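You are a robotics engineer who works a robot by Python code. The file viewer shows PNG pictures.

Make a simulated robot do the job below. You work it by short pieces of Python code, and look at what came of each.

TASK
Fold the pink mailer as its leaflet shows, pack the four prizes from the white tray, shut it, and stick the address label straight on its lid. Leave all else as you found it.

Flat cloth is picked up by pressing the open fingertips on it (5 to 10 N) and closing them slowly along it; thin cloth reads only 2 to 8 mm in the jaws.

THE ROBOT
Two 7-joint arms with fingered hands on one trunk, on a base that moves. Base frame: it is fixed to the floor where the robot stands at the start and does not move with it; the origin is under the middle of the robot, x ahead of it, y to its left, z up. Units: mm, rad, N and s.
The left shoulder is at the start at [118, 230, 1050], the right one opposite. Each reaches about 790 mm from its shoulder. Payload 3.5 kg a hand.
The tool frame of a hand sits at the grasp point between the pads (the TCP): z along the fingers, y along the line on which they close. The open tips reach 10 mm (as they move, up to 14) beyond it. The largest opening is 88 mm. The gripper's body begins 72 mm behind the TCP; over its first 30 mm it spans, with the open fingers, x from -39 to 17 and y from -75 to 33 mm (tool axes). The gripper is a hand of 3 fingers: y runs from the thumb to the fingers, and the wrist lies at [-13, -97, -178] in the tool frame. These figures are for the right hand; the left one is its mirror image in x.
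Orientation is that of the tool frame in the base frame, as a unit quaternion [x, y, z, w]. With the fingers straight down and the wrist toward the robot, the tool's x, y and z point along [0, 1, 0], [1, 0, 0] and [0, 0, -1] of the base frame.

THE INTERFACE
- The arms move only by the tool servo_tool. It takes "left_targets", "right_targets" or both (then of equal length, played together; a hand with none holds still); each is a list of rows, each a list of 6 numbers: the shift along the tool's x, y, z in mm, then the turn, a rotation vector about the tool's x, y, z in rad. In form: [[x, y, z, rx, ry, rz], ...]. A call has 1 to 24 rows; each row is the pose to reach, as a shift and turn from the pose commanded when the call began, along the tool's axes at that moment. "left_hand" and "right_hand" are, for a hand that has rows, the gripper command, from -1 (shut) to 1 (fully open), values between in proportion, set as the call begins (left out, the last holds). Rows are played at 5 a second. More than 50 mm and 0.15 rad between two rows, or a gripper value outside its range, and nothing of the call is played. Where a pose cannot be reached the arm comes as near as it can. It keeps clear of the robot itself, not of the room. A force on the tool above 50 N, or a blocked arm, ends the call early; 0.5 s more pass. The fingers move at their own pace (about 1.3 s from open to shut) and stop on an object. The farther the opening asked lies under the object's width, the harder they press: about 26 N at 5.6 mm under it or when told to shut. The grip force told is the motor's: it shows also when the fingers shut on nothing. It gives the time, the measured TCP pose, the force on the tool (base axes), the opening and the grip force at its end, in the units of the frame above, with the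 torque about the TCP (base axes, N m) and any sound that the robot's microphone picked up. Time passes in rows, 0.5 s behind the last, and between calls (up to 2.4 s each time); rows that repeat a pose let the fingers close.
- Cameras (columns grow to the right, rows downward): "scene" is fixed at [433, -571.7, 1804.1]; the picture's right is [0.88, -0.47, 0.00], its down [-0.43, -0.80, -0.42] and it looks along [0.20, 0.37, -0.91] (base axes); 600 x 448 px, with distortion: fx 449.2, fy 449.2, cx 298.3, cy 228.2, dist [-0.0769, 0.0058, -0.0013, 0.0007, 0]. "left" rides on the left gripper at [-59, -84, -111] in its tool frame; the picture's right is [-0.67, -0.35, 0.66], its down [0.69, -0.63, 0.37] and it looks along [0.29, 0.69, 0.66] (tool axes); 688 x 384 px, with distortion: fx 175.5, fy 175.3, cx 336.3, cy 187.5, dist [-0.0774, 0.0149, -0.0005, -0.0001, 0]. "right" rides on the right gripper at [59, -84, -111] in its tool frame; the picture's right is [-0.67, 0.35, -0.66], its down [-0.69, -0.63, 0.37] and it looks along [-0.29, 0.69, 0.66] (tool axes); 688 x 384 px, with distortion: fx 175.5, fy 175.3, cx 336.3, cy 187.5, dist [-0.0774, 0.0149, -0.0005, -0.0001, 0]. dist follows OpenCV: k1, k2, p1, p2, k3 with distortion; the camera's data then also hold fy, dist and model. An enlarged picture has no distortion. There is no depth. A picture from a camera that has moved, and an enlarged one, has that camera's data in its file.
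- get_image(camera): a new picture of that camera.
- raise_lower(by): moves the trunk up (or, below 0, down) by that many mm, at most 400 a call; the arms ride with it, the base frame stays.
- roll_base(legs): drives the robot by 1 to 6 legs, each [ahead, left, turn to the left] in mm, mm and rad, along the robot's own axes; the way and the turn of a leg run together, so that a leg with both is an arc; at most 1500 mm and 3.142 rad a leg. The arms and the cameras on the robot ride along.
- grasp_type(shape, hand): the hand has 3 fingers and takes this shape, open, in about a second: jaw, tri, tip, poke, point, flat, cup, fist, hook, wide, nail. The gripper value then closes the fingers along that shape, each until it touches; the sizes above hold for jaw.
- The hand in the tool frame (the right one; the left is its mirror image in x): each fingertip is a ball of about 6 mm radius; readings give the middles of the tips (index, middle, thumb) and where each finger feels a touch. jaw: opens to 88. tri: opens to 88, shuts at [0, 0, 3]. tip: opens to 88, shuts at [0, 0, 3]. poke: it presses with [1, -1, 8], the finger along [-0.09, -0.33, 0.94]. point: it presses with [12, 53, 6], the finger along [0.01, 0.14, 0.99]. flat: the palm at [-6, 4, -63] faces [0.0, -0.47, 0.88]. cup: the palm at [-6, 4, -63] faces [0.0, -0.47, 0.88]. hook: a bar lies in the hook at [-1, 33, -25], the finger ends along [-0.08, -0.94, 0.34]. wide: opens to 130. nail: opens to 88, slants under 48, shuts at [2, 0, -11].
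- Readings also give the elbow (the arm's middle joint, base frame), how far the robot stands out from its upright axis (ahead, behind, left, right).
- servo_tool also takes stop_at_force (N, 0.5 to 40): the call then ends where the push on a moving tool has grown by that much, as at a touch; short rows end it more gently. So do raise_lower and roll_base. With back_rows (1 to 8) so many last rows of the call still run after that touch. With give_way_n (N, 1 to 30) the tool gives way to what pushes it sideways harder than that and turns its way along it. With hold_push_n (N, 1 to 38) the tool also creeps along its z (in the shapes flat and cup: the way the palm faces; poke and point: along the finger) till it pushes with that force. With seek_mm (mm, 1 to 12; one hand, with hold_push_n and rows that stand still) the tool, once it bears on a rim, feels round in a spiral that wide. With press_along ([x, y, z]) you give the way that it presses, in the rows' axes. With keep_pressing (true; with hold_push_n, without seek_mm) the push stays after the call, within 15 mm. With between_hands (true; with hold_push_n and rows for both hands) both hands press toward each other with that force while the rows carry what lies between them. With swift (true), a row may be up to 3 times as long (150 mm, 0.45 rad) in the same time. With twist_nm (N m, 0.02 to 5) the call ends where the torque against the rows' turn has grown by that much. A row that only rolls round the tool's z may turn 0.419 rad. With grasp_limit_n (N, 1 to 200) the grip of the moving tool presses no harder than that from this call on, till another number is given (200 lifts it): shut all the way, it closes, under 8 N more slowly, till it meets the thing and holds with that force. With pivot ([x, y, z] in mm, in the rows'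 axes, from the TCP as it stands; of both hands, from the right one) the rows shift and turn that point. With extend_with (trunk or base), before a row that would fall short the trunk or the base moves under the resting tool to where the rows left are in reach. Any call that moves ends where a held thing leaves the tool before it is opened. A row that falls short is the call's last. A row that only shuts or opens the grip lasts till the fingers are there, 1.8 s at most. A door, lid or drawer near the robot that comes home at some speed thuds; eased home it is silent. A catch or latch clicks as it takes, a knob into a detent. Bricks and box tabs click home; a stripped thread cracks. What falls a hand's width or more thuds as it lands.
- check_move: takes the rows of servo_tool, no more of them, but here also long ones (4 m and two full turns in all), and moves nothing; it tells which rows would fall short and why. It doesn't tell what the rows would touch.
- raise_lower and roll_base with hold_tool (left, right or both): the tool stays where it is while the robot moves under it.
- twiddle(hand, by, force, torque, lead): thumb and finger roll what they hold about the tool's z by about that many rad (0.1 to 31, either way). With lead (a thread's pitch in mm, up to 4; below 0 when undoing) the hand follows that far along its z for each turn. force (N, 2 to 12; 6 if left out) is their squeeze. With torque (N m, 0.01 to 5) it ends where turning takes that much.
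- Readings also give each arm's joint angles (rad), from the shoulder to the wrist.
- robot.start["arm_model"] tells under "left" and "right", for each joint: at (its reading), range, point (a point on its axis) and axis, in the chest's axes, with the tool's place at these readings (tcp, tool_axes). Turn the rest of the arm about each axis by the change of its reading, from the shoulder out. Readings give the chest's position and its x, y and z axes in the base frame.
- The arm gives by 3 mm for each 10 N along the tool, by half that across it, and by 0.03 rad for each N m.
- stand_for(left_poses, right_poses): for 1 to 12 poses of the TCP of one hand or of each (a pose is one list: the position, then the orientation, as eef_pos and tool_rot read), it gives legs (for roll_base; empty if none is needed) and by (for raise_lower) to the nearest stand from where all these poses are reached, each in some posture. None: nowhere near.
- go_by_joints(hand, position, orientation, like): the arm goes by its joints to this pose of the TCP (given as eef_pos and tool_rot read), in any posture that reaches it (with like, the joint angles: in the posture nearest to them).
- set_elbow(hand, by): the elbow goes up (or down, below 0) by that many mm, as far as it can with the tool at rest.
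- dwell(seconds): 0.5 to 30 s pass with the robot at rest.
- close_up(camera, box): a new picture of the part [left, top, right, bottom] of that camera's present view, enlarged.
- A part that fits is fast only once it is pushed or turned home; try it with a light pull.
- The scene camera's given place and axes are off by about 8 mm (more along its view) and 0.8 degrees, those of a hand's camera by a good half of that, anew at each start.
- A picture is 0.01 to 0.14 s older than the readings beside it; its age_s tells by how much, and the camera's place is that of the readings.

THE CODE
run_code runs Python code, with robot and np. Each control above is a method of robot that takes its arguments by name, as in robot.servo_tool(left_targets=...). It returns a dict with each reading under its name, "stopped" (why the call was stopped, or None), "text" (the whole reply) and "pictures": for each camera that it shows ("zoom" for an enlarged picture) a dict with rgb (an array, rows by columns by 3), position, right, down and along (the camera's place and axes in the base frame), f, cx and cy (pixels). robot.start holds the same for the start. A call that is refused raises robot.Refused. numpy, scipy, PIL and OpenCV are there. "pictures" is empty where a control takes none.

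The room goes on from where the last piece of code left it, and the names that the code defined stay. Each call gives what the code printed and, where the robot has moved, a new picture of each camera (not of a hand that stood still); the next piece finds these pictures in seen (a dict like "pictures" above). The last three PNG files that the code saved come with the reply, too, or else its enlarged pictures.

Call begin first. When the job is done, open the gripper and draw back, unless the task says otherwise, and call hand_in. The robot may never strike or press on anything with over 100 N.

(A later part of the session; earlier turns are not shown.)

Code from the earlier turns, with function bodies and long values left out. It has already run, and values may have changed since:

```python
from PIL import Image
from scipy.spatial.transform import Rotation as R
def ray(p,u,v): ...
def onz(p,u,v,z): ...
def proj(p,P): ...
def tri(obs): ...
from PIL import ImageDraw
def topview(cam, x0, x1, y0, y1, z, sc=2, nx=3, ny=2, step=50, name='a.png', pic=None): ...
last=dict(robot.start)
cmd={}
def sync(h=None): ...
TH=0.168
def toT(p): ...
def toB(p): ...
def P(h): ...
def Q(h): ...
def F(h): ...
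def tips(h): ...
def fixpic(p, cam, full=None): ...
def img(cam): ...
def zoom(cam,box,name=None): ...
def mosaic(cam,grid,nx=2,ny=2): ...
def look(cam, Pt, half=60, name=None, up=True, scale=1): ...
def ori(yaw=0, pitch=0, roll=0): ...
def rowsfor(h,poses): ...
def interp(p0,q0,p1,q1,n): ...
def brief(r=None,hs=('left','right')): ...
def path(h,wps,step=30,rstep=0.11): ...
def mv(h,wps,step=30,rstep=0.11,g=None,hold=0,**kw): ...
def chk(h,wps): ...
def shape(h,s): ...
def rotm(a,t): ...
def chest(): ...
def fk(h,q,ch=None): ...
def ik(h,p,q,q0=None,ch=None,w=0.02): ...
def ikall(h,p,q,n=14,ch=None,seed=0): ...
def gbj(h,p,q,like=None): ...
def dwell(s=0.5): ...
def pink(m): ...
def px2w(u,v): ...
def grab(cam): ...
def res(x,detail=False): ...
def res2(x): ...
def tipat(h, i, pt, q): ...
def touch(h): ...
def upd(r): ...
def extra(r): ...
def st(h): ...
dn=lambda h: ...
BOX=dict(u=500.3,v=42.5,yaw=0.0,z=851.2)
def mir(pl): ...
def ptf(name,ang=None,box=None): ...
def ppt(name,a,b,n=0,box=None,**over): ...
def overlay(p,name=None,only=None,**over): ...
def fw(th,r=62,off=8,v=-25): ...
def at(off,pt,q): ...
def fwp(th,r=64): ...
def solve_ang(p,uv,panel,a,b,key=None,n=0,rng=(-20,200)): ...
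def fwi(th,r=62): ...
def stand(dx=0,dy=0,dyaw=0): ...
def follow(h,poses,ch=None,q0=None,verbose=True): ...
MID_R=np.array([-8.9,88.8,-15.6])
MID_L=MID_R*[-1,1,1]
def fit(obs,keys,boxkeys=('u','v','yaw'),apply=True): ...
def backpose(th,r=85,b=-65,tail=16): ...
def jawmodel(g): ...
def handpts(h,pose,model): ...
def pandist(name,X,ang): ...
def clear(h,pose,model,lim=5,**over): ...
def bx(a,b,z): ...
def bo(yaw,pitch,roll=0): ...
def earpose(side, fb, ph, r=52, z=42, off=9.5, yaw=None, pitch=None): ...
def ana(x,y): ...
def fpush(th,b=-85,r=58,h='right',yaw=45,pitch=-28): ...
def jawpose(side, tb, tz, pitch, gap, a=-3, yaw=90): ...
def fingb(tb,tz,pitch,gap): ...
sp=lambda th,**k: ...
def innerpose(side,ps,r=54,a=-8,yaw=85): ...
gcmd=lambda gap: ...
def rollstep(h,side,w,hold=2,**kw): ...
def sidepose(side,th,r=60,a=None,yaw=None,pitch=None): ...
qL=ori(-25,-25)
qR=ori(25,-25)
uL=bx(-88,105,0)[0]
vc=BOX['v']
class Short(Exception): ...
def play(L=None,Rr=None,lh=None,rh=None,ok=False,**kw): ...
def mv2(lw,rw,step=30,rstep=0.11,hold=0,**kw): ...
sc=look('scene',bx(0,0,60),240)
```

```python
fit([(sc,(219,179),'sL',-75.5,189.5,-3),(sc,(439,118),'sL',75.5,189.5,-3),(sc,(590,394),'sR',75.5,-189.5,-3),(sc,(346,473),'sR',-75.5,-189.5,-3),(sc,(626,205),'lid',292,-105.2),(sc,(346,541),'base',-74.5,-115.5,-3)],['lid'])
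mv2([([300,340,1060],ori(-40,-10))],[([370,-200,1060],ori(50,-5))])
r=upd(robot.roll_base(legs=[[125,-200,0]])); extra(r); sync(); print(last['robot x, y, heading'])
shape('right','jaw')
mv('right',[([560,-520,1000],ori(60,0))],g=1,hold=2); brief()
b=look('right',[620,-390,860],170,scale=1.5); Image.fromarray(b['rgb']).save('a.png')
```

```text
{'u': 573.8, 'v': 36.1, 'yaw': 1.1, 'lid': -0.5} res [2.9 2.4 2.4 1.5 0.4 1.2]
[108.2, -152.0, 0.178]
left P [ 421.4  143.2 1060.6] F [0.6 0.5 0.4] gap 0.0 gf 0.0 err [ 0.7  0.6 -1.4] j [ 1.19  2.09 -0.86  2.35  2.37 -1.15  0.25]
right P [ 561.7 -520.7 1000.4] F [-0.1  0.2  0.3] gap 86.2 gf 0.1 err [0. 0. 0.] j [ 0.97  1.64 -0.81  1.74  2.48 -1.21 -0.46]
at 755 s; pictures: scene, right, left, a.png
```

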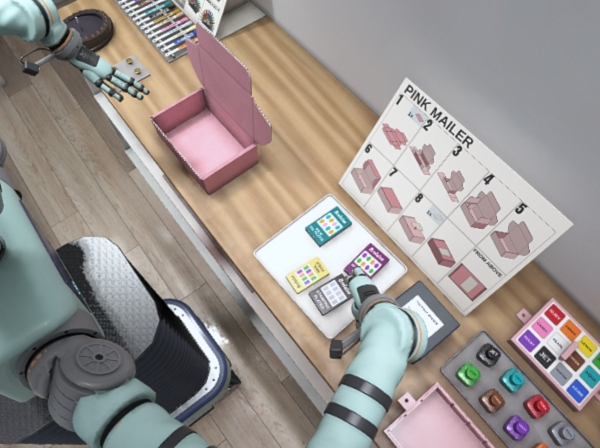

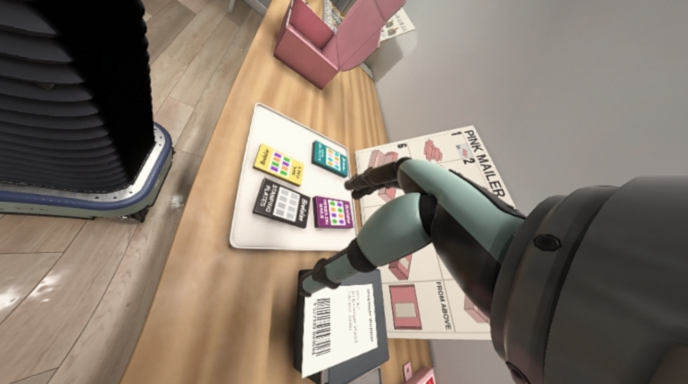

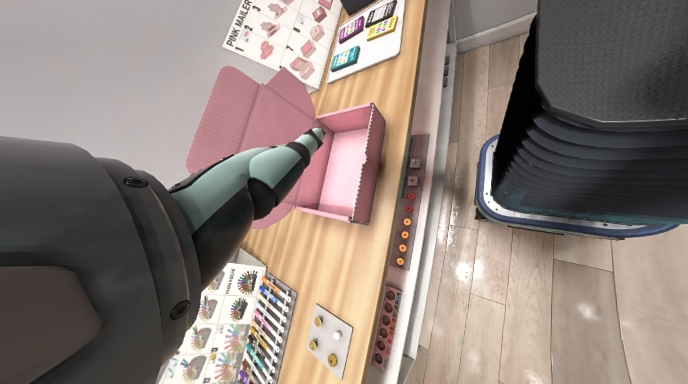

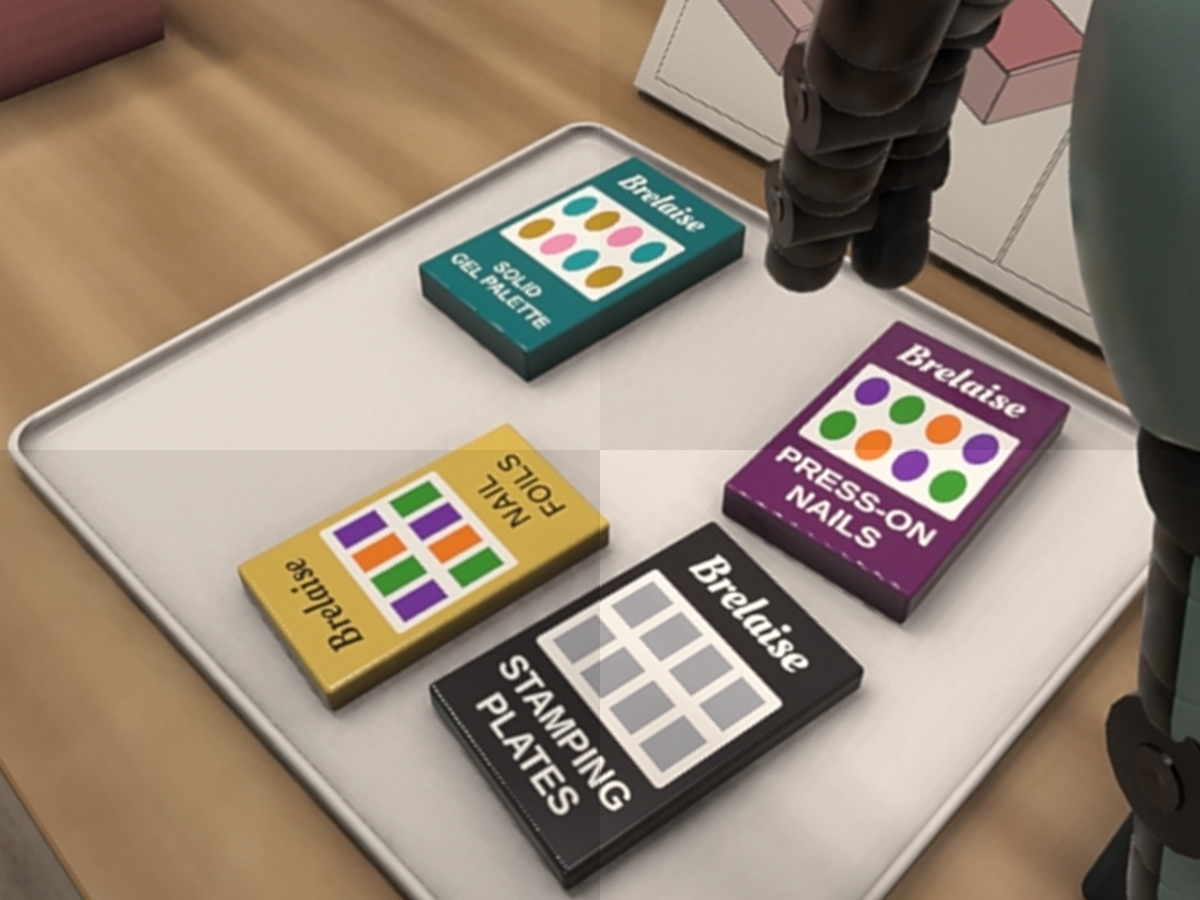

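```python
Sc=img('scene')
def tv(u,v,x1=830,y1=-220,sc=2.6,z=866):
    W=np.array([x1-(v+.5)/sc,y1-(u+.5)/sc,z]); d=W-Sc['position']; return Sc['position'],d/np.linalg.norm(d)
PZ={'teal':[((197,527),(419,266)),((202,283),(634,158)),((346,286),(744,224)),((341,531),(526,348))],
'purple':[((538,514),(724,488)),((510,287),(894,321)),((657,269),(1069,405)),((685,496),(907,597))],
'yellow':[((367,804),(239,569)),((383,587),(507,424)),((505,597),(609,524)),((489,814),(333,691))],
'grey':[((526,765),(430,685)),((551,541),(712,522)),((698,559),(863,668)),((672,782),(568,874))]}
PR={}
for k,c in PZ.items():
    T=[tri([tv(*s_),ray(b,*h_)]) for s_,h_ in c]; X=np.array([t[0] for t in T])
    d=(X[1]-X[0]+X[2]-X[3])/2
    PR[k]=dict(c=X.mean(0),L=np.linalg.norm(d),W=np.linalg.norm((X[3]-X[0]+X[2]-X[1])/2),yaw=np.degrees(np.arctan2(d[1],d[0])))
    print(k,PR[k],X[:,2],[round(t[1][0],1) for t in T])
for k,top,bot,i in (('teal',(526,348),(528,379),3),('purple',(907,597),(902,622),3),('yellow',(333,691),(334,710),3),('grey',(863,668),(861,689),2)):
    X=onz(b,*top,PR[k]['c'][2]); zs=np.arange(840,870,.2); o,d=ray(b,*bot)
    e=[np.linalg.norm(np.cross([X[0],X[1],z]-o,d)) for z in zs]; print(k,'bottom',zs[np.argmin(e)])
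```

```text
teal {'c': array([ 672.24, -325.4 ,  868.91]), 'L': np.float64(93.82332652168132), 'W': np.float64(56.54528145677644), 'yaw': np.float64(-0.7373747779249387)} [867.34 866.74 869.89 871.67] [0.0, 0.2, 0.6, 0.2]
purple {'c': array([ 678.63, -449.72,  866.96]), 'L': np.float64(87.50557171791857), 'W': np.float64(56.99094337330192), 'yaw': np.float64(6.966692447050599)} [865.51 866.95 868.   867.37] [0.3, 0.6, 0.5, 0.7]
yellow {'c': array([ 561.32, -387.35,  863.8 ]), 'L': np.float64(83.38300724227392), 'W': np.float64(47.64790679517904), 'yaw': np.float64(-4.357153046262927)} [862.87 863.24 864.61 864.47] [0.3, 0.2, 0.2, 1.0]
grey {'c': array([ 575.53, -455.43,  866.02]), 'L': np.float64(86.38396835307773), 'W': np.float64(57.52665901424959), 'yaw': np.float64(-6.065269943389372)} [865.62 863.11 867.01 868.36] [0.4, 0.1, 0.3, 0.6]
teal bottom 856.2000000000037
purple bottom 856.6000000000038
yellow bottom 856.0000000000036
grey bottom 857.2000000000039
at 755 s; pictures: none, as the robot has not moved
```

```python
def pick(k,extra_open=16,dz=0.8,dv=0):
    it=PR[k]; q=ori(90+it['yaw'],1); c=it['c']+[0,dv,0]
    c=c+q.apply([1.5,0,0])
    mv('right',[([c[0],c[1],930],q)],g=gcmd(it['W']+extra_open),hold=2)
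    mv('right',[[c[0],c[1],882]],step=12,hold=2)
    mv('right',[[c[0],c[1],882]],hold=1)
    r=mv('right',[[c[0],c[1],858]],step=2,stop_at_force=2.5); st('right')
    return r
def grip(lim=12,dz=0.8):
    mv('right',[cmd['right'][0]+[0,0,dz]],hold=1)
    mv('right',[None],g=-1,hold=6,grasp_limit_n=lim); st('right'); print('gf',last['right_grip_force'])
pick('teal')
a=look('right',P('right'),80)
grip()
mv('right',[cmd['right'][0]+[0,0,30]],step=5,hold=2); st('right')
b=look('right',P('right'),80)
Image.fromarray(np.hstack([a['rgb'],b['rgb']])).save('a.png')
```

```text
STOPPED stopped in row 13 (right hand): the force on the tool changed by as much as was asked; the commanded pose now 
R P [ 670.4 -324.5  863.6] F [-0.5 -0.3  0.2] gap 70.9 touch [None, [-6.8, 43.3, 10.1], None] tips [[665.9, -282.0, 860.8], [679.8, -281.3, 860.5], [669.9, -367.7, 860.4]]
R P [ 670.  -324.7  864.1] F [ 0.5 -0.5  1.2] gap 50.2 touch [[5.5, 25.9, 3.2], [-9.2, 26.3, 2.7], [0.6, -30.2, 3.6]] tips [[665.2, -295.7, 862.0], [679.8, -294.8, 861.7], [669.7, -359.1, 859.9]]
gf 12.1
R P [ 669.9 -324.5  893.2] F [ 0.1  0.5 -1. ] gap 50.2 touch [[4.6, 25.4, 3.1], [-8.7, 26.1, 2.8], [-0.2, -30.5, 2.8]] tips [[665.1, -295.5, 891.1], [679.7, -294.6, 890.8], [669.5, -358.9, 889.0]]
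at 767 s; pictures: scene, right, a.png
```

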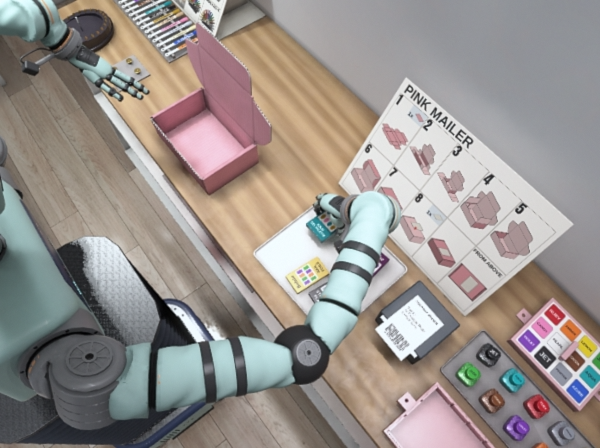

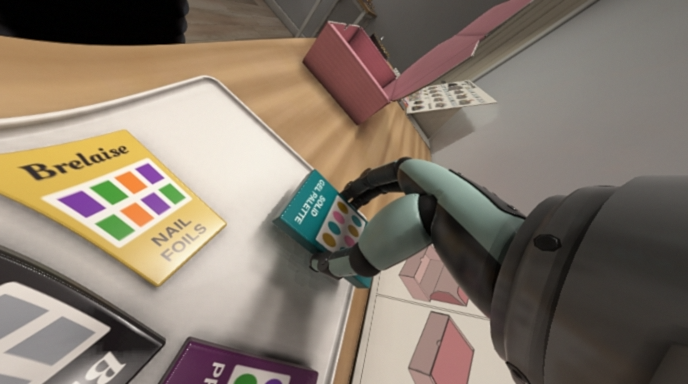

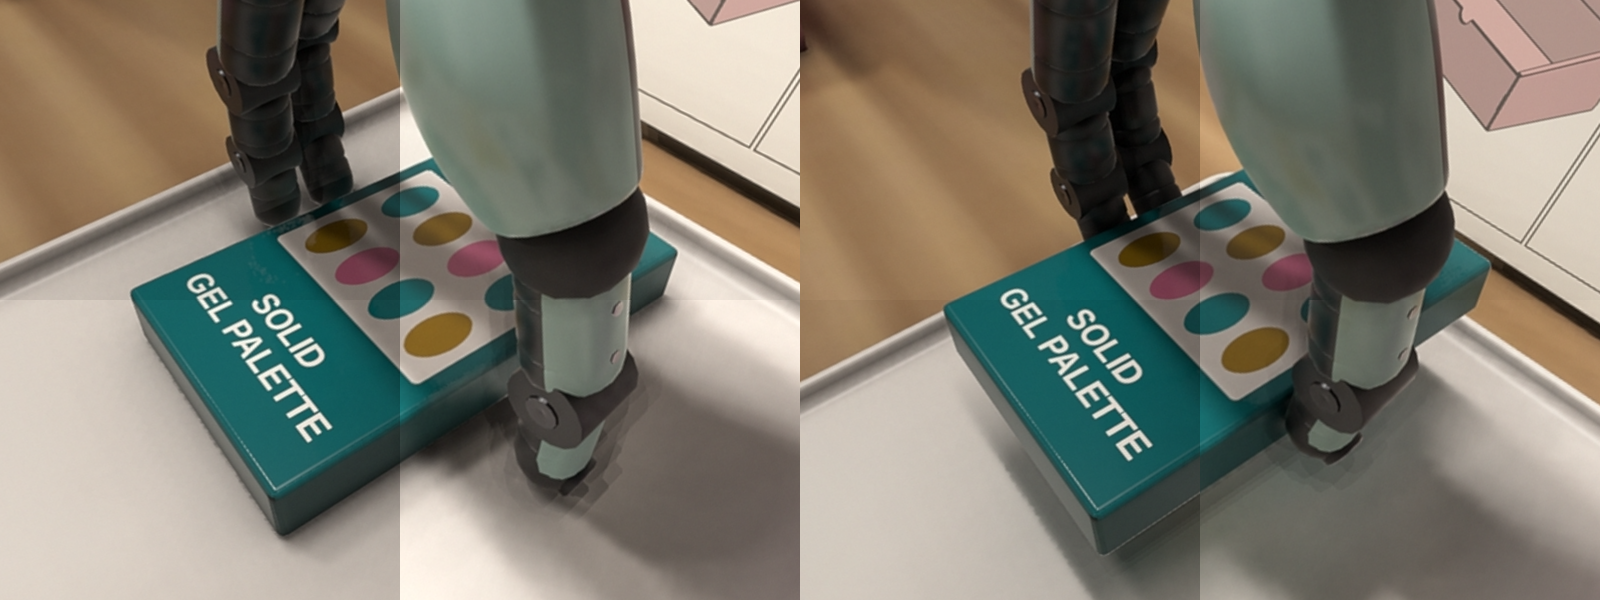

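```python
def place(k,a_,b_,zfloor=852.6,opn=14):
    q=bo(90,1); t=bx(a_,b_,0)
    mv('right',[[cmd['right'][0][0],cmd['right'][0][1],940],([560,-230,990],q),[560,t[1],985],[t[0],t[1],960]],step=25)
    mv('right',[[t[0],t[1],zfloor+24]],step=12,hold=1)
    mv('right',[[t[0],t[1],zfloor+24]],hold=1)
    r=mv('right',[[t[0],t[1],zfloor+4]],step=2,stop_at_force=2.5); st('right')
    mv('right',[None],g=gcmd(PR[k]['W']+opn),hold=4)
    mv('right',[cmd['right'][0]+[0,0,25]],step=6)
    mv('right',[[t[0]-15,t[1],985]],step=20,hold=1)
mv('left',[([380,250,1060],ori(-50,-10))])
place('teal',10,46)
b=look('right',bx(0,0,0),150); overlay(b,'a.png',only=['base'])
```

```text
>> right hand out of reach, approached as far as the arm can: row 7 (row 7: the arm would meet the robot's body; short by 13.0 mm and 0.0 rad)
left P [ 383.1  252.4 1059.5] F [-0.2 -1.  -0.1] gap 0.0 gf 0.1 err [ 0.1 -0.4  0.3] j [ 1.28  2.34 -1.2   2.17  2.71 -1.25 -0.5 ]
right P [581.7  82.2 889.6] F [ 0.4 -0.2 -0.7] gap 49.3 gf 12.0 err [0. 0. 0.] j [ 1.69 -0.22 -1.24  0.36  2.24 -1.12 -0.58]
Traceback (most recent call last):
  File "code97", line 12, in <module>
    place('teal',10,46)
    ~~~~~^^^^^^^^^^^^^^
  File "code97", line 5, in place
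    mv('right',[[t[0],t[1],zfloor+24]],step=12,hold=1)
    ~~^^^^^^^^^^^^^^^^^^^^^^^^^^^^^^^^^^^^^^^^^^^^^^^^
  File "code8", line 103, in mv
    return play(L=X,lh=g,**kw) if h=='left' else play(Rr=X,rh=g,**kw)
                                                 ~~~~^^^^^^^^^^^^^^^^
  File "code92", line 21, in play
    if short and not ok: brief(); raise Short()
                                  ^^^^^^^^^^^^^
Short
at 776 s; pictures: scene, right, left
```

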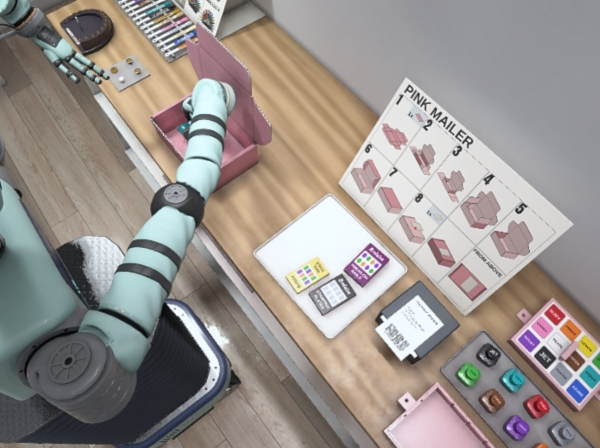

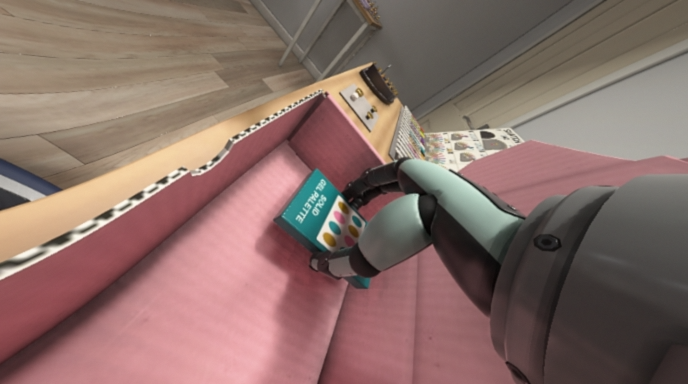

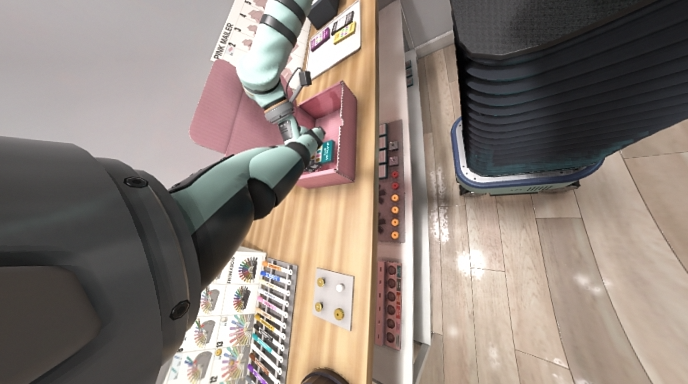

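```python
r=upd(robot.roll_base(legs=[[0,60,0]],hold_tool='right')); extra(r); print(r['stopped']); sync(); brief()
t=bx(10,46,0); q=bo(90,1)
mv('right',[([t[0],t[1],876],q)],step=5,hold=2)
r=mv('right',[[t[0],t[1],857]],step=2,stop_at_force=2.5); st('right')
mv('right',[None],g=gcmd(70),hold=4)
mv('right',[cmd['right'][0]+[0,0,25]],step=6)
mv('right',[[t[0]-15,t[1],985]],step=20,hold=1)
b=look('right',bx(0,0,0),150); overlay(b,'a.png',only=['base'])
it=PR['purple']; chk('right',[([560,-230,990],q),([it['c'][0],it['c'][1],930],ori(97,1)),([it['c'][0],it['c'][1],862],ori(97,1))]);
```

```text
None
left P [ 382.9  310.1 1058.9] F [-0.2  0.3  0.2] gap 0.0 gf 0.0 err [0. 0. 0.] j [ 1.28  2.34 -1.2   2.17  2.71 -1.24 -0.5 ]
right P [581.   81.2 889.9] F [0.3 0.6 0.3] gap 49.3 gf 12.1 err [0. 0. 0.] j [ 1.62  0.14 -1.4   0.93  2.17 -0.97 -0.4 ]
STOPPED stopped in row 9 (right hand): the force on the tool changed by as much as was asked; the commanded pose now l
R P [583.7  81.7 862.3] F [-0.5  0.3 -0.7] gap 49.6 touch [[4.8, 25.7, 3.0], [-9.8, 26.6, 3.0], [1.1, -29.8, 3.2]] tips [[578.0, 111.3, 860.3], [593.4, 112.5, 859.1], [583.6, 47.5, 860.1]]
right hand would fall short: row 3 (row 3: the arm is stretched; short by 35.0 mm and 0.0 rad; the last pose is in reach with the trunk moved by -100.0 mm; with extend_with the robot looks for a place from which the rows are in reach)
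right fingertips at the last pose, as now bent (base frame): [[728.0, -289.0, 859.0], [743.0, -286.0, 859.0], [757.0, -367.0, 857.0]]
at 786 s; pictures: scene, right, left, a.png
```

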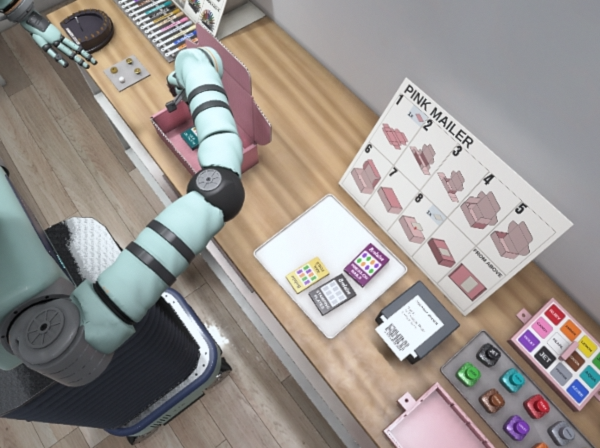

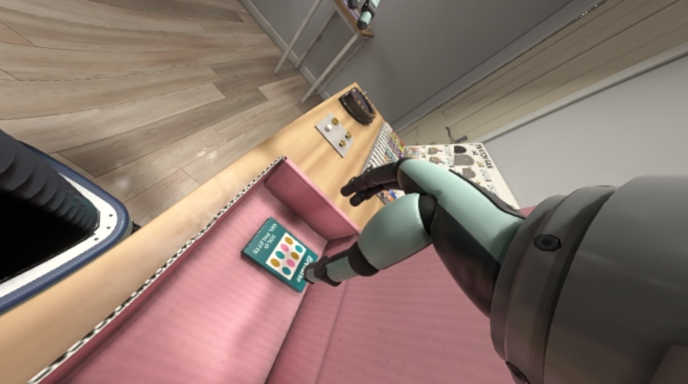

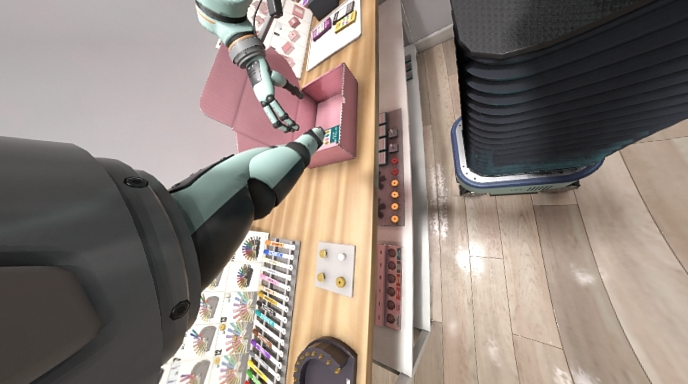

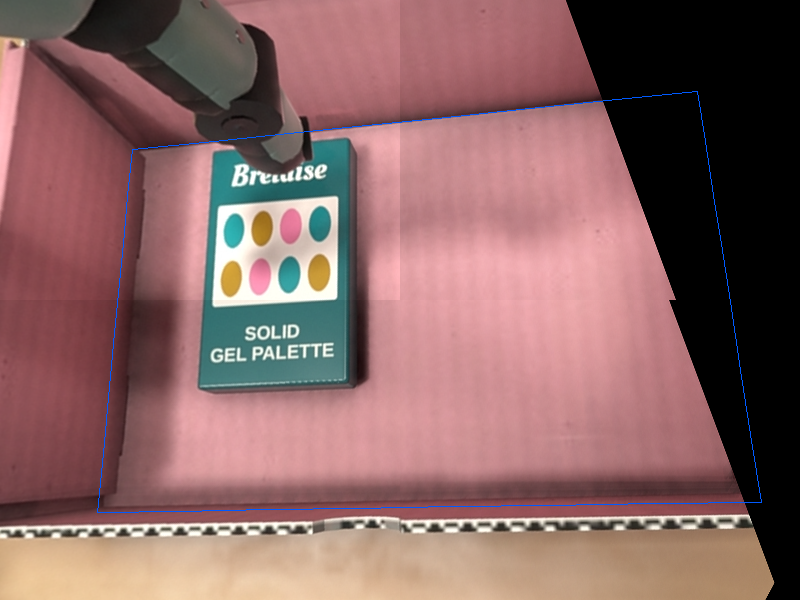

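```python
mv2([([370,310,1120],ori(-50,-10))],[([560,-250,1060],ori(90,1))])
r=upd(robot.raise_lower(by=-90)); extra(r); sync(); brief()
r=upd(robot.roll_base(legs=[[0,-30,0]])); extra(r); sync()
it=PR['purple']; chk('right',[([it['c'][0],it['c'][1],930],ori(97,1)),([it['c'][0],it['c'][1],862],ori(97,1)),([560,-230,990],q),(bx(10,-38,10),q)]);
pick('purple'); grip()
mv('right',[cmd['right'][0]+[0,0,30]],step=5,hold=2); st('right')
b=look('right',P('right'),80,'a.png')
```

```text
left P [ 368.   311.  1031.1] F [-0.5 -0.1 -0.8] gap 0.0 gf 0.1 err [0. 0. 0.] j [ 2.13  2.46 -1.42  2.18  2.86 -1.9   0.  ]
right P [ 558.7 -248.1  973. ] F [-0.2  0.2  0.6] gap 70.2 gf 0.0 err [0. 0. 0.] j [ 1.46  1.25 -0.78  1.9   2.48 -1.52 -0.13]
every row is in reach
right fingertips at the last pose, as now bent (base frame): [[563.0, 137.0, 859.0], [578.0, 139.0, 859.0], [584.0, 57.0, 858.0]]
STOPPED stopped in row 11 (right hand): the force on the tool changed by as much as was asked; the commanded pose now 
R P [ 675.5 -450.5  863.9] F [ 1.2 -1.4  2.4] gap 72.4 touch [None, [-8.2, 42.2, 10.3], [1.3, -45.8, 8.1]] tips [[665.4, -409.1, 861.9], [679.1, -407.8, 861.5], [681.4, -493.5, 861.3]]
R P [ 676.6 -450.8  863.5] F [-0.6  0.2 -0.5] gap 52.0 touch [[5.5, 29.4, 3.2], [-9.8, 28.8, 2.8], [-0.2, -28.9, 3.2]] tips [[667.3, -419.3, 861.6], [682.4, -416.7, 861.2], [679.8, -483.1, 860.1]]
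gf 12.0
R P [ 675.1 -451.   895.9] F [-0.3 -0.1 -0.1] gap 52.0 touch [[5.0, 29.4, 3.7], [-9.5, 28.9, 2.9], [-0.2, -28.1, 2.8]] tips [[665.8, -419.5, 894.1], [680.9, -416.9, 893.6], [678.2, -483.3, 892.5]]
at 805 s; pictures: scene, right, left, a.png
```

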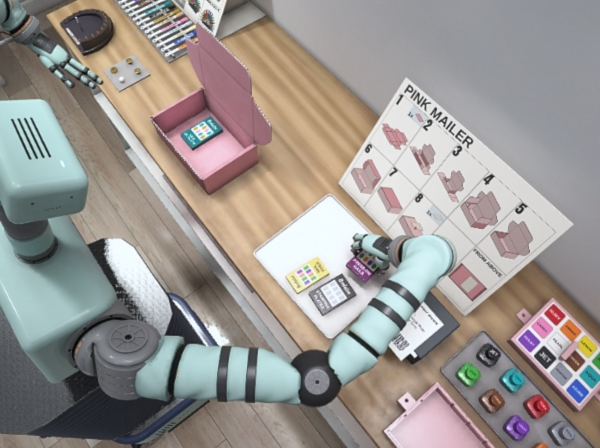

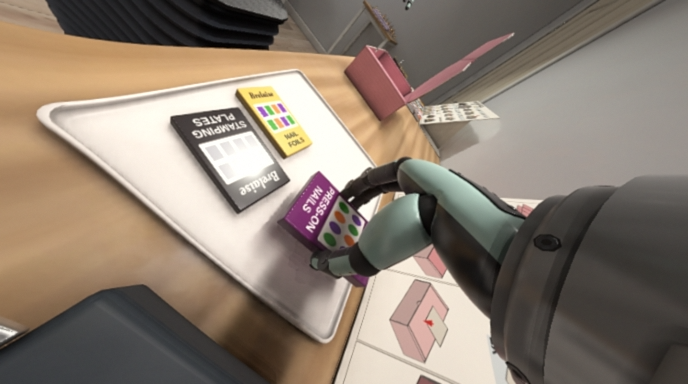

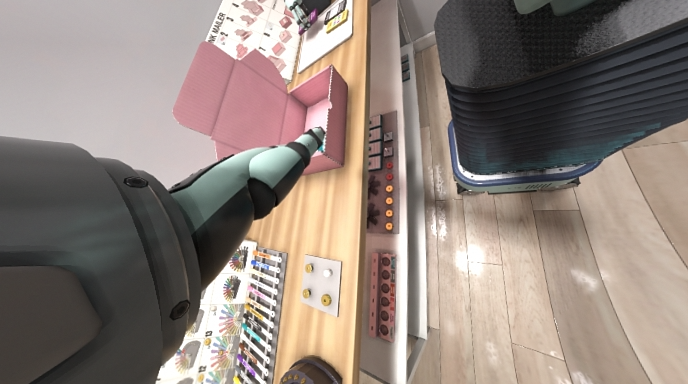

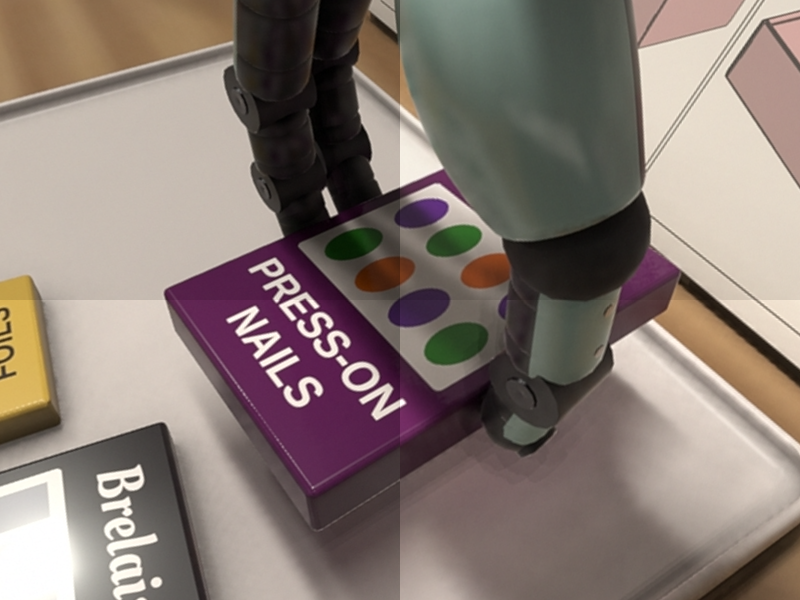

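```python
place('purple',12,-42,opn=13)
mv('right',[[560,-230,990]])
it=PR['yellow']; q=ori(90+it['yaw'],1)
c=it['c']+q.apply([1.5,5.5,0])
mv('right',[([c[0],c[1],930],q)],g=gcmd(60),hold=2)
mv('right',[[c[0],c[1],878]],step=12,hold=2); mv('right',[[c[0],c[1],878]],hold=2); st('right')
b=look('right',[c[0],c[1]-30,862],60)
# draw the thumb's landing spot
im=Image.fromarray(b['rgb']); d=ImageDraw.Draw(im); th=tips('right')[2]
pts=[proj(b,[th[0]+6.5*np.cos(t),th[1]+6.5*np.sin(t),863.5]) for t in np.linspace(0,6.3,20)]; d.line([tuple(p) for p in pts],fill=(255,0,0),width=2); im.save('a.png')
```

```text
STOPPED stopped in row 8 (right hand): the force on the tool changed by as much as was asked; the commanded pose now l
R P [586.5  -7.4 863.7] F [0.9 0.4 0. ] gap 52.0 touch [[4.3, 28.2, 3.5], [-9.2, 28.5, 3.2], [1.0, -29.5, 3.2]] tips [[580.6, 24.9, 861.8], [594.3, 25.1, 861.7], [586.8, -39.7, 860.5]]
R P [ 561.6 -382.5  878.3] F [0.3 0.1 0.5] gap 59.1 touch None tips [[559.5, -347.3, 875.2], [573.2, -347.7, 875.2], [559.1, -419.1, 875.5]]
at 827 s; pictures: scene, right, a.png
```

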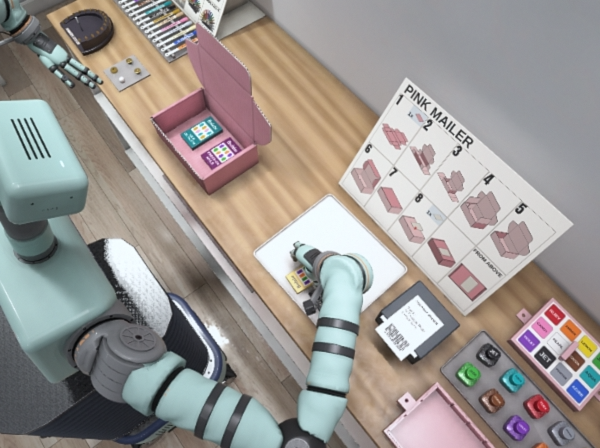

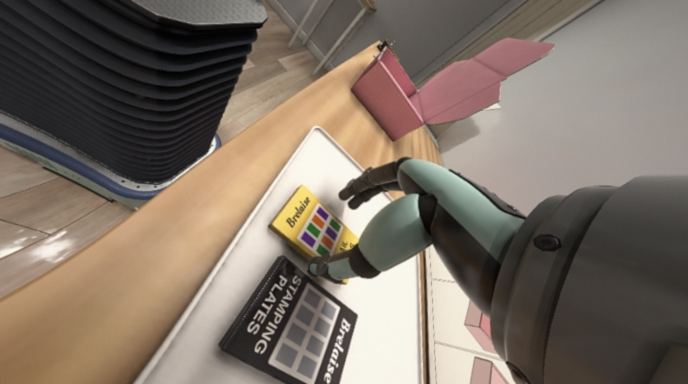

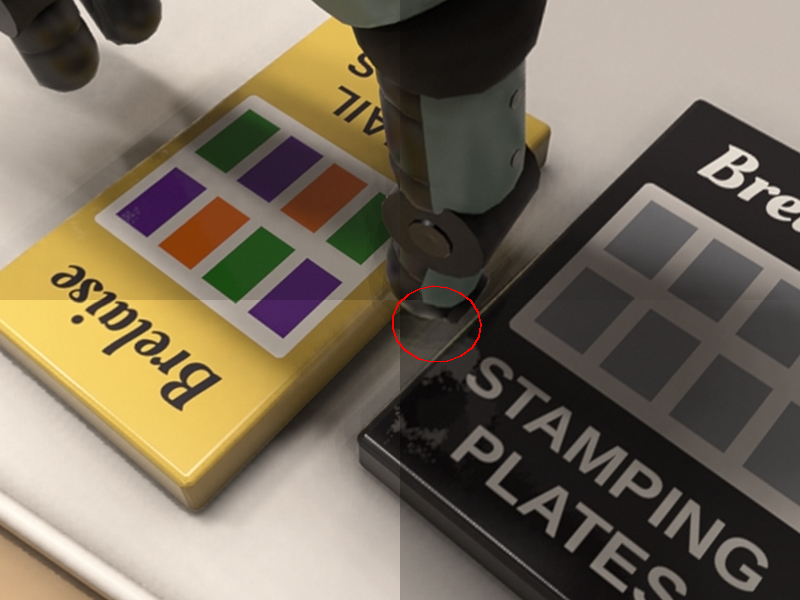

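```python
c=cmd['right'][0]+[0,2,0]
mv('right',[c],hold=1)
r=mv('right',[[c[0],c[1],858]],step=2,stop_at_force=2.5); st('right')
if P('right')[2]<866.5:
    grip(dz=0.3)
    mv('right',[cmd['right'][0]+[0,2,30]],step=5,hold=2); st('right')
b=look('right',P('right'),80,'a.png')
```

```text
STOPPED stopped in row 10 (right hand): the force on the tool changed by as much as was asked; the commanded pose now 
R P [ 563.8 -380.1  863. ] F [0.  0.  0.4] gap 59.0 touch [None, None, [3.4, -40.3, 8.9]] tips [[561.7, -344.9, 859.9], [575.4, -345.4, 859.9], [561.2, -416.7, 860.2]]
R P [ 563.7 -380.5  863.4] F [-0.1 -0.2  3.5] gap 40.8 touch [[5.2, 20.5, 3.5], [-8.9, 19.8, 4.1], [1.5, -28.9, 3.5]] tips [[561.4, -357.7, 860.3], [575.1, -357.8, 859.7], [560.6, -413.0, 860.0]]
gf 12.0
R P [ 564.5 -379.1  892.8] F [-0.4 -0.5 -0.4] gap 40.7 touch [[5.4, 20.3, 2.6], [-9.3, 20.8, 4.0], [-0.3, -28.3, 3.3]] tips [[562.1, -356.3, 889.7], [575.9, -356.4, 889.2], [561.3, -411.6, 889.3]]
at 835 s; pictures: scene, right, a.png
```

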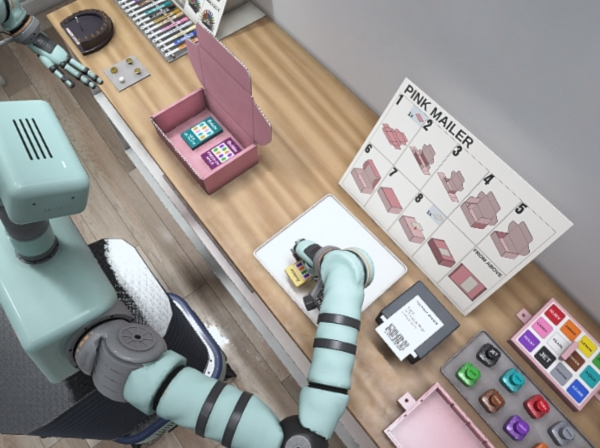

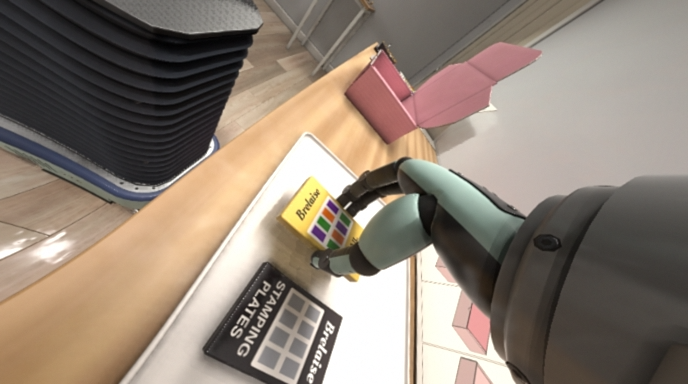

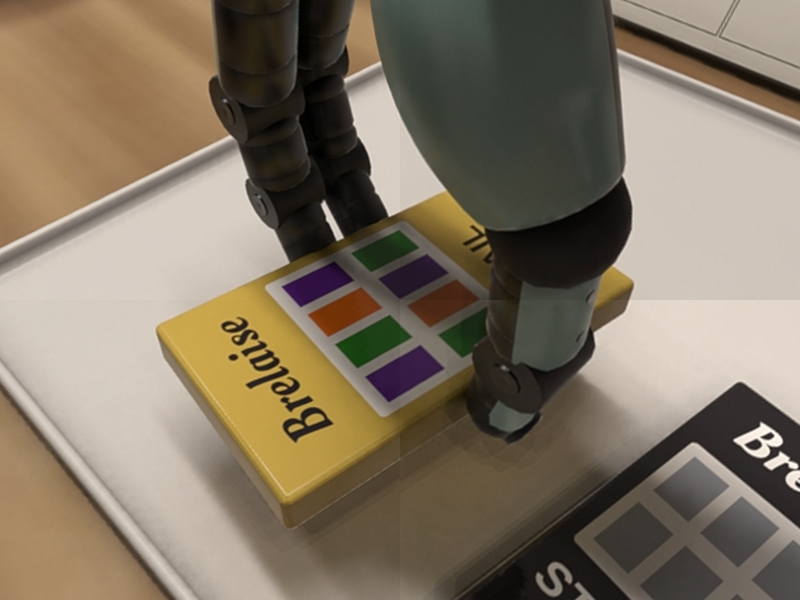

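```python
place('yellow',10,48,zfloor=866,opn=12)
b=look('right',bx(0,0,10),150,'b.png')
mv('right',[[560,-230,990],[470,-200,1000]])
m=topview('scene',480,680,-540,-340,864,sc=3,nx=1,ny=1,name='a.png',step=25)
```

```text
STOPPED stopped in row 9 (right hand): the force on the tool changed by as much as was asked; the commanded pose now l
R P [582.9  83.7 876.8] F [-0.3 -0.5  1.6] gap 39.8 touch [[3.9, 19.9, 4.5], [-9.0, 19.9, 3.6], [0.4, -28.6, 3.1]] tips [[578.5, 106.4, 872.8], [591.5, 108.0, 874.5], [584.0, 51.7, 873.5]]
at 854 s; pictures: scene, right, b.png, a.png
```

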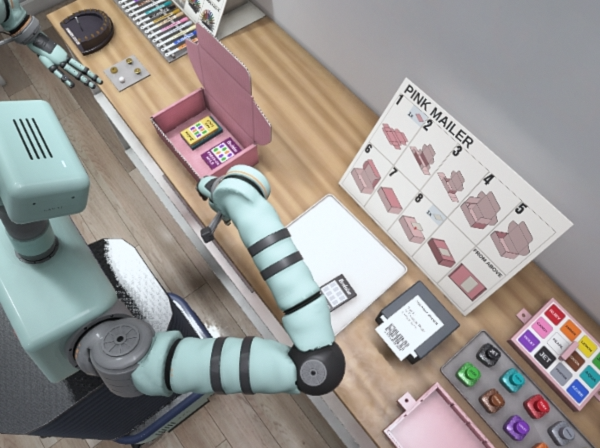

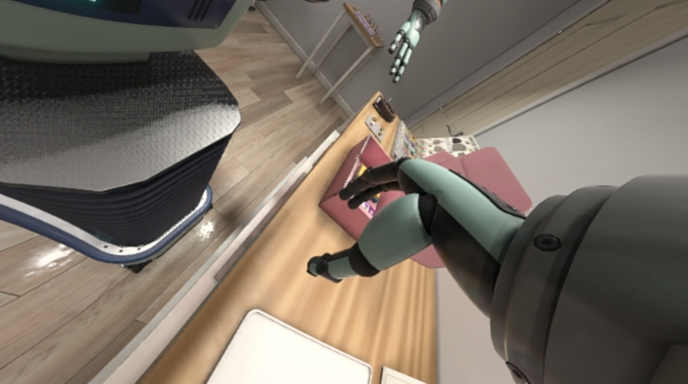

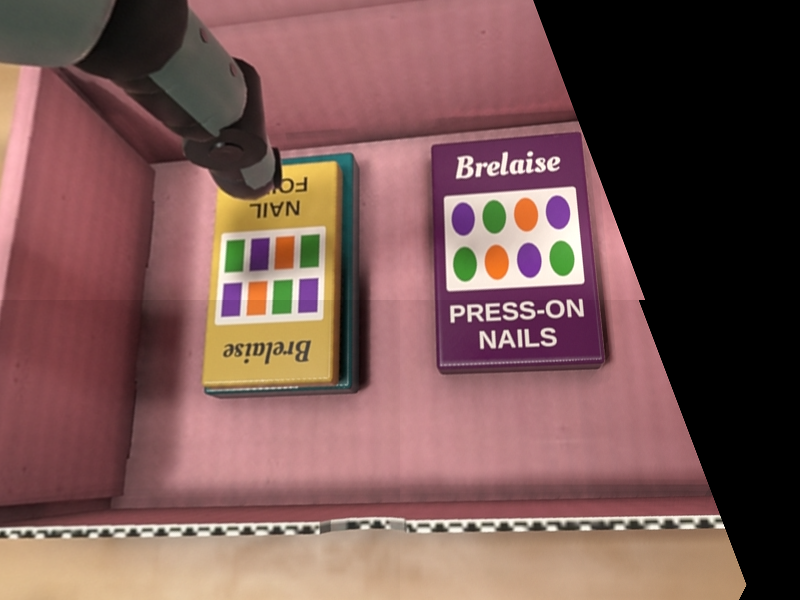

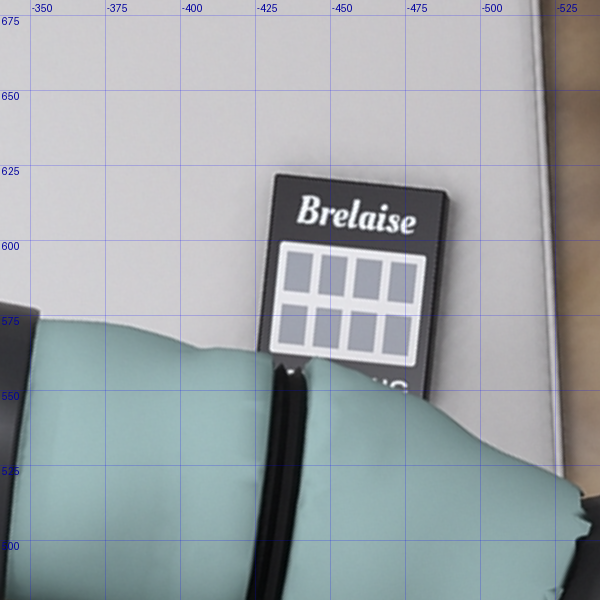

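```python
pick('grey'); grip(dz=0.3)
mv('right',[cmd['right'][0]+[0,0,30]],step=5,hold=2); st('right')
a=look('right',P('right'),80)
assert last['right_finger_gap']>45 and touch('right')
place('grey',12,-42,zfloor=863.5,opn=13)
b=look('right',bx(0,-10,10),150)
Image.fromarray(np.hstack([a['rgb'],b['rgb']])).save('a.png')
```

```text
STOPPED stopped in row 12 (right hand): the force on the tool changed by as much as was asked; the commanded pose now 
R P [ 573.2 -454.4  863.6] F [0.4 0.1 0.8] gap 73.5 touch [None, None, [0.2, -43.9, 9.4]] tips [[572.9, -412.4, 862.1], [586.6, -411.8, 861.8], [569.1, -498.2, 860.4]]
R P [ 572.8 -454.7  864. ] F [-0.9 -0.8  2.3] gap 52.6 touch [[5.6, 27.2, 3.3], [-9.0, 27.4, 3.3], [0.8, -32.8, 4.1]] tips [[570.8, -424.7, 861.3], [584.8, -423.9, 861.1], [569.9, -489.0, 860.2]]
gf 12.2
R P [ 573.9 -455.5  893.4] F [-0.1 -0.5 -0.5] gap 52.6 touch [[4.5, 27.1, 2.7], [-9.0, 27.2, 3.2], [-0.1, -31.5, 3.3]] tips [[571.9, -425.5, 890.7], [586.0, -424.7, 890.6], [570.9, -489.8, 889.6]]
STOPPED stopped in row 10 (right hand): the force on the tool changed by as much as was asked; the commanded pose now 
R P [587.4  -5.4 875.7] F [0.1 0.1 0.2] gap 52.4 touch [[4.9, 27.1, 2.9], [-8.9, 26.4, 4.3], [0.4, -31.7, 2.8]] tips [[581.9, 24.2, 873.0], [595.7, 26.6, 872.9], [588.5, -39.8, 871.9]]
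at 881 s; pictures: scene, right, a.png
```

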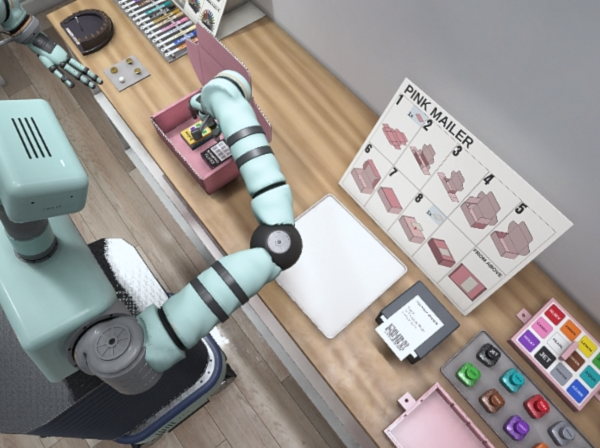

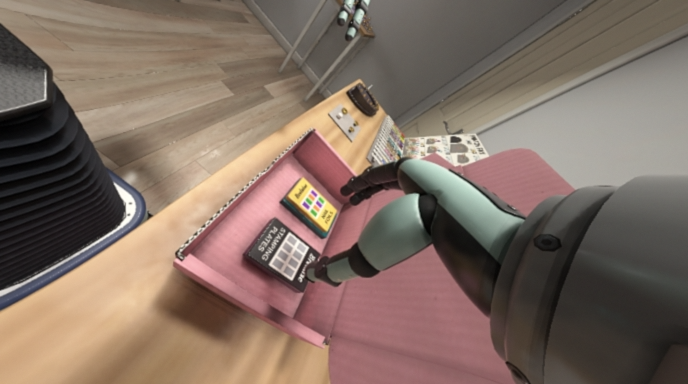

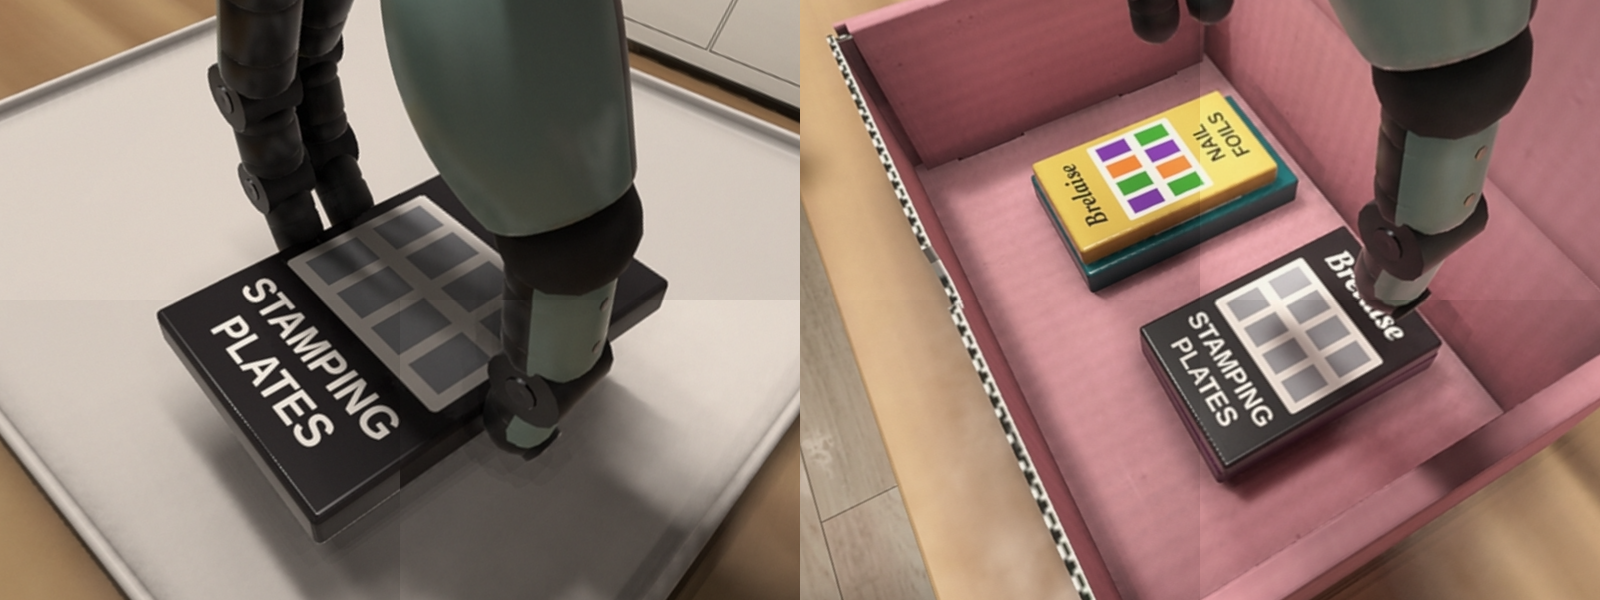

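```python
mv('right',[[520,-60,1010],([440,-330,1040],ori(50,-5))])
def base_to(u,v,hd=0.0,**kw):
    b=toT([*last['robot x, y, heading'][:2],0]); h=last['robot x, y, heading'][2]-TH
    d=R.from_euler('z',-h).apply([u-b[0],v-b[1],0])
    r=upd(robot.roll_base(legs=[[float(d[0]),float(d[1]),float(hd-h)]],**kw)); extra(r); sync()
    print('base',toT([*last['robot x, y, heading'][:2],0]).round(),round(last['robot x, y, heading'][2]-TH,3),r['stopped'])
base_to(40,36)
mv('left',[([400,260,1050],ori(-50,-5))])
mv('right',[([400,-230,1050],ori(50,-5))])
shape('right','flat'); brief()
sc=look('scene',bx(30,0,110),260); a=look('right',bx(40,0,120),230); b=look('left',bx(40,0,120),230)
overlay(sc,'a.png'); Image.fromarray(np.hstack([overlay(a),overlay(b)])).save('b.png')
```

```text
base [33. 32.  0.] 0.011 None
left P [ 400.6  263.5 1050.7] F [-0.4 -1.1  0.7] gap 0.0 gf 0.1 err [-0.  -0.1  0. ] j [ 2.12  1.9  -1.24  2.34  2.56 -1.44  0.52]
right P [ 399.1 -228.4 1050.3] F [-0.4  0.9  0.2] gap 80.9 gf 0.0 err [0.1 0.1 0. ] j [ 1.63  2.06 -0.8   2.3   2.68 -1.42  0.33]
at 892 s; pictures: scene, right, left, a.png, b.png
```

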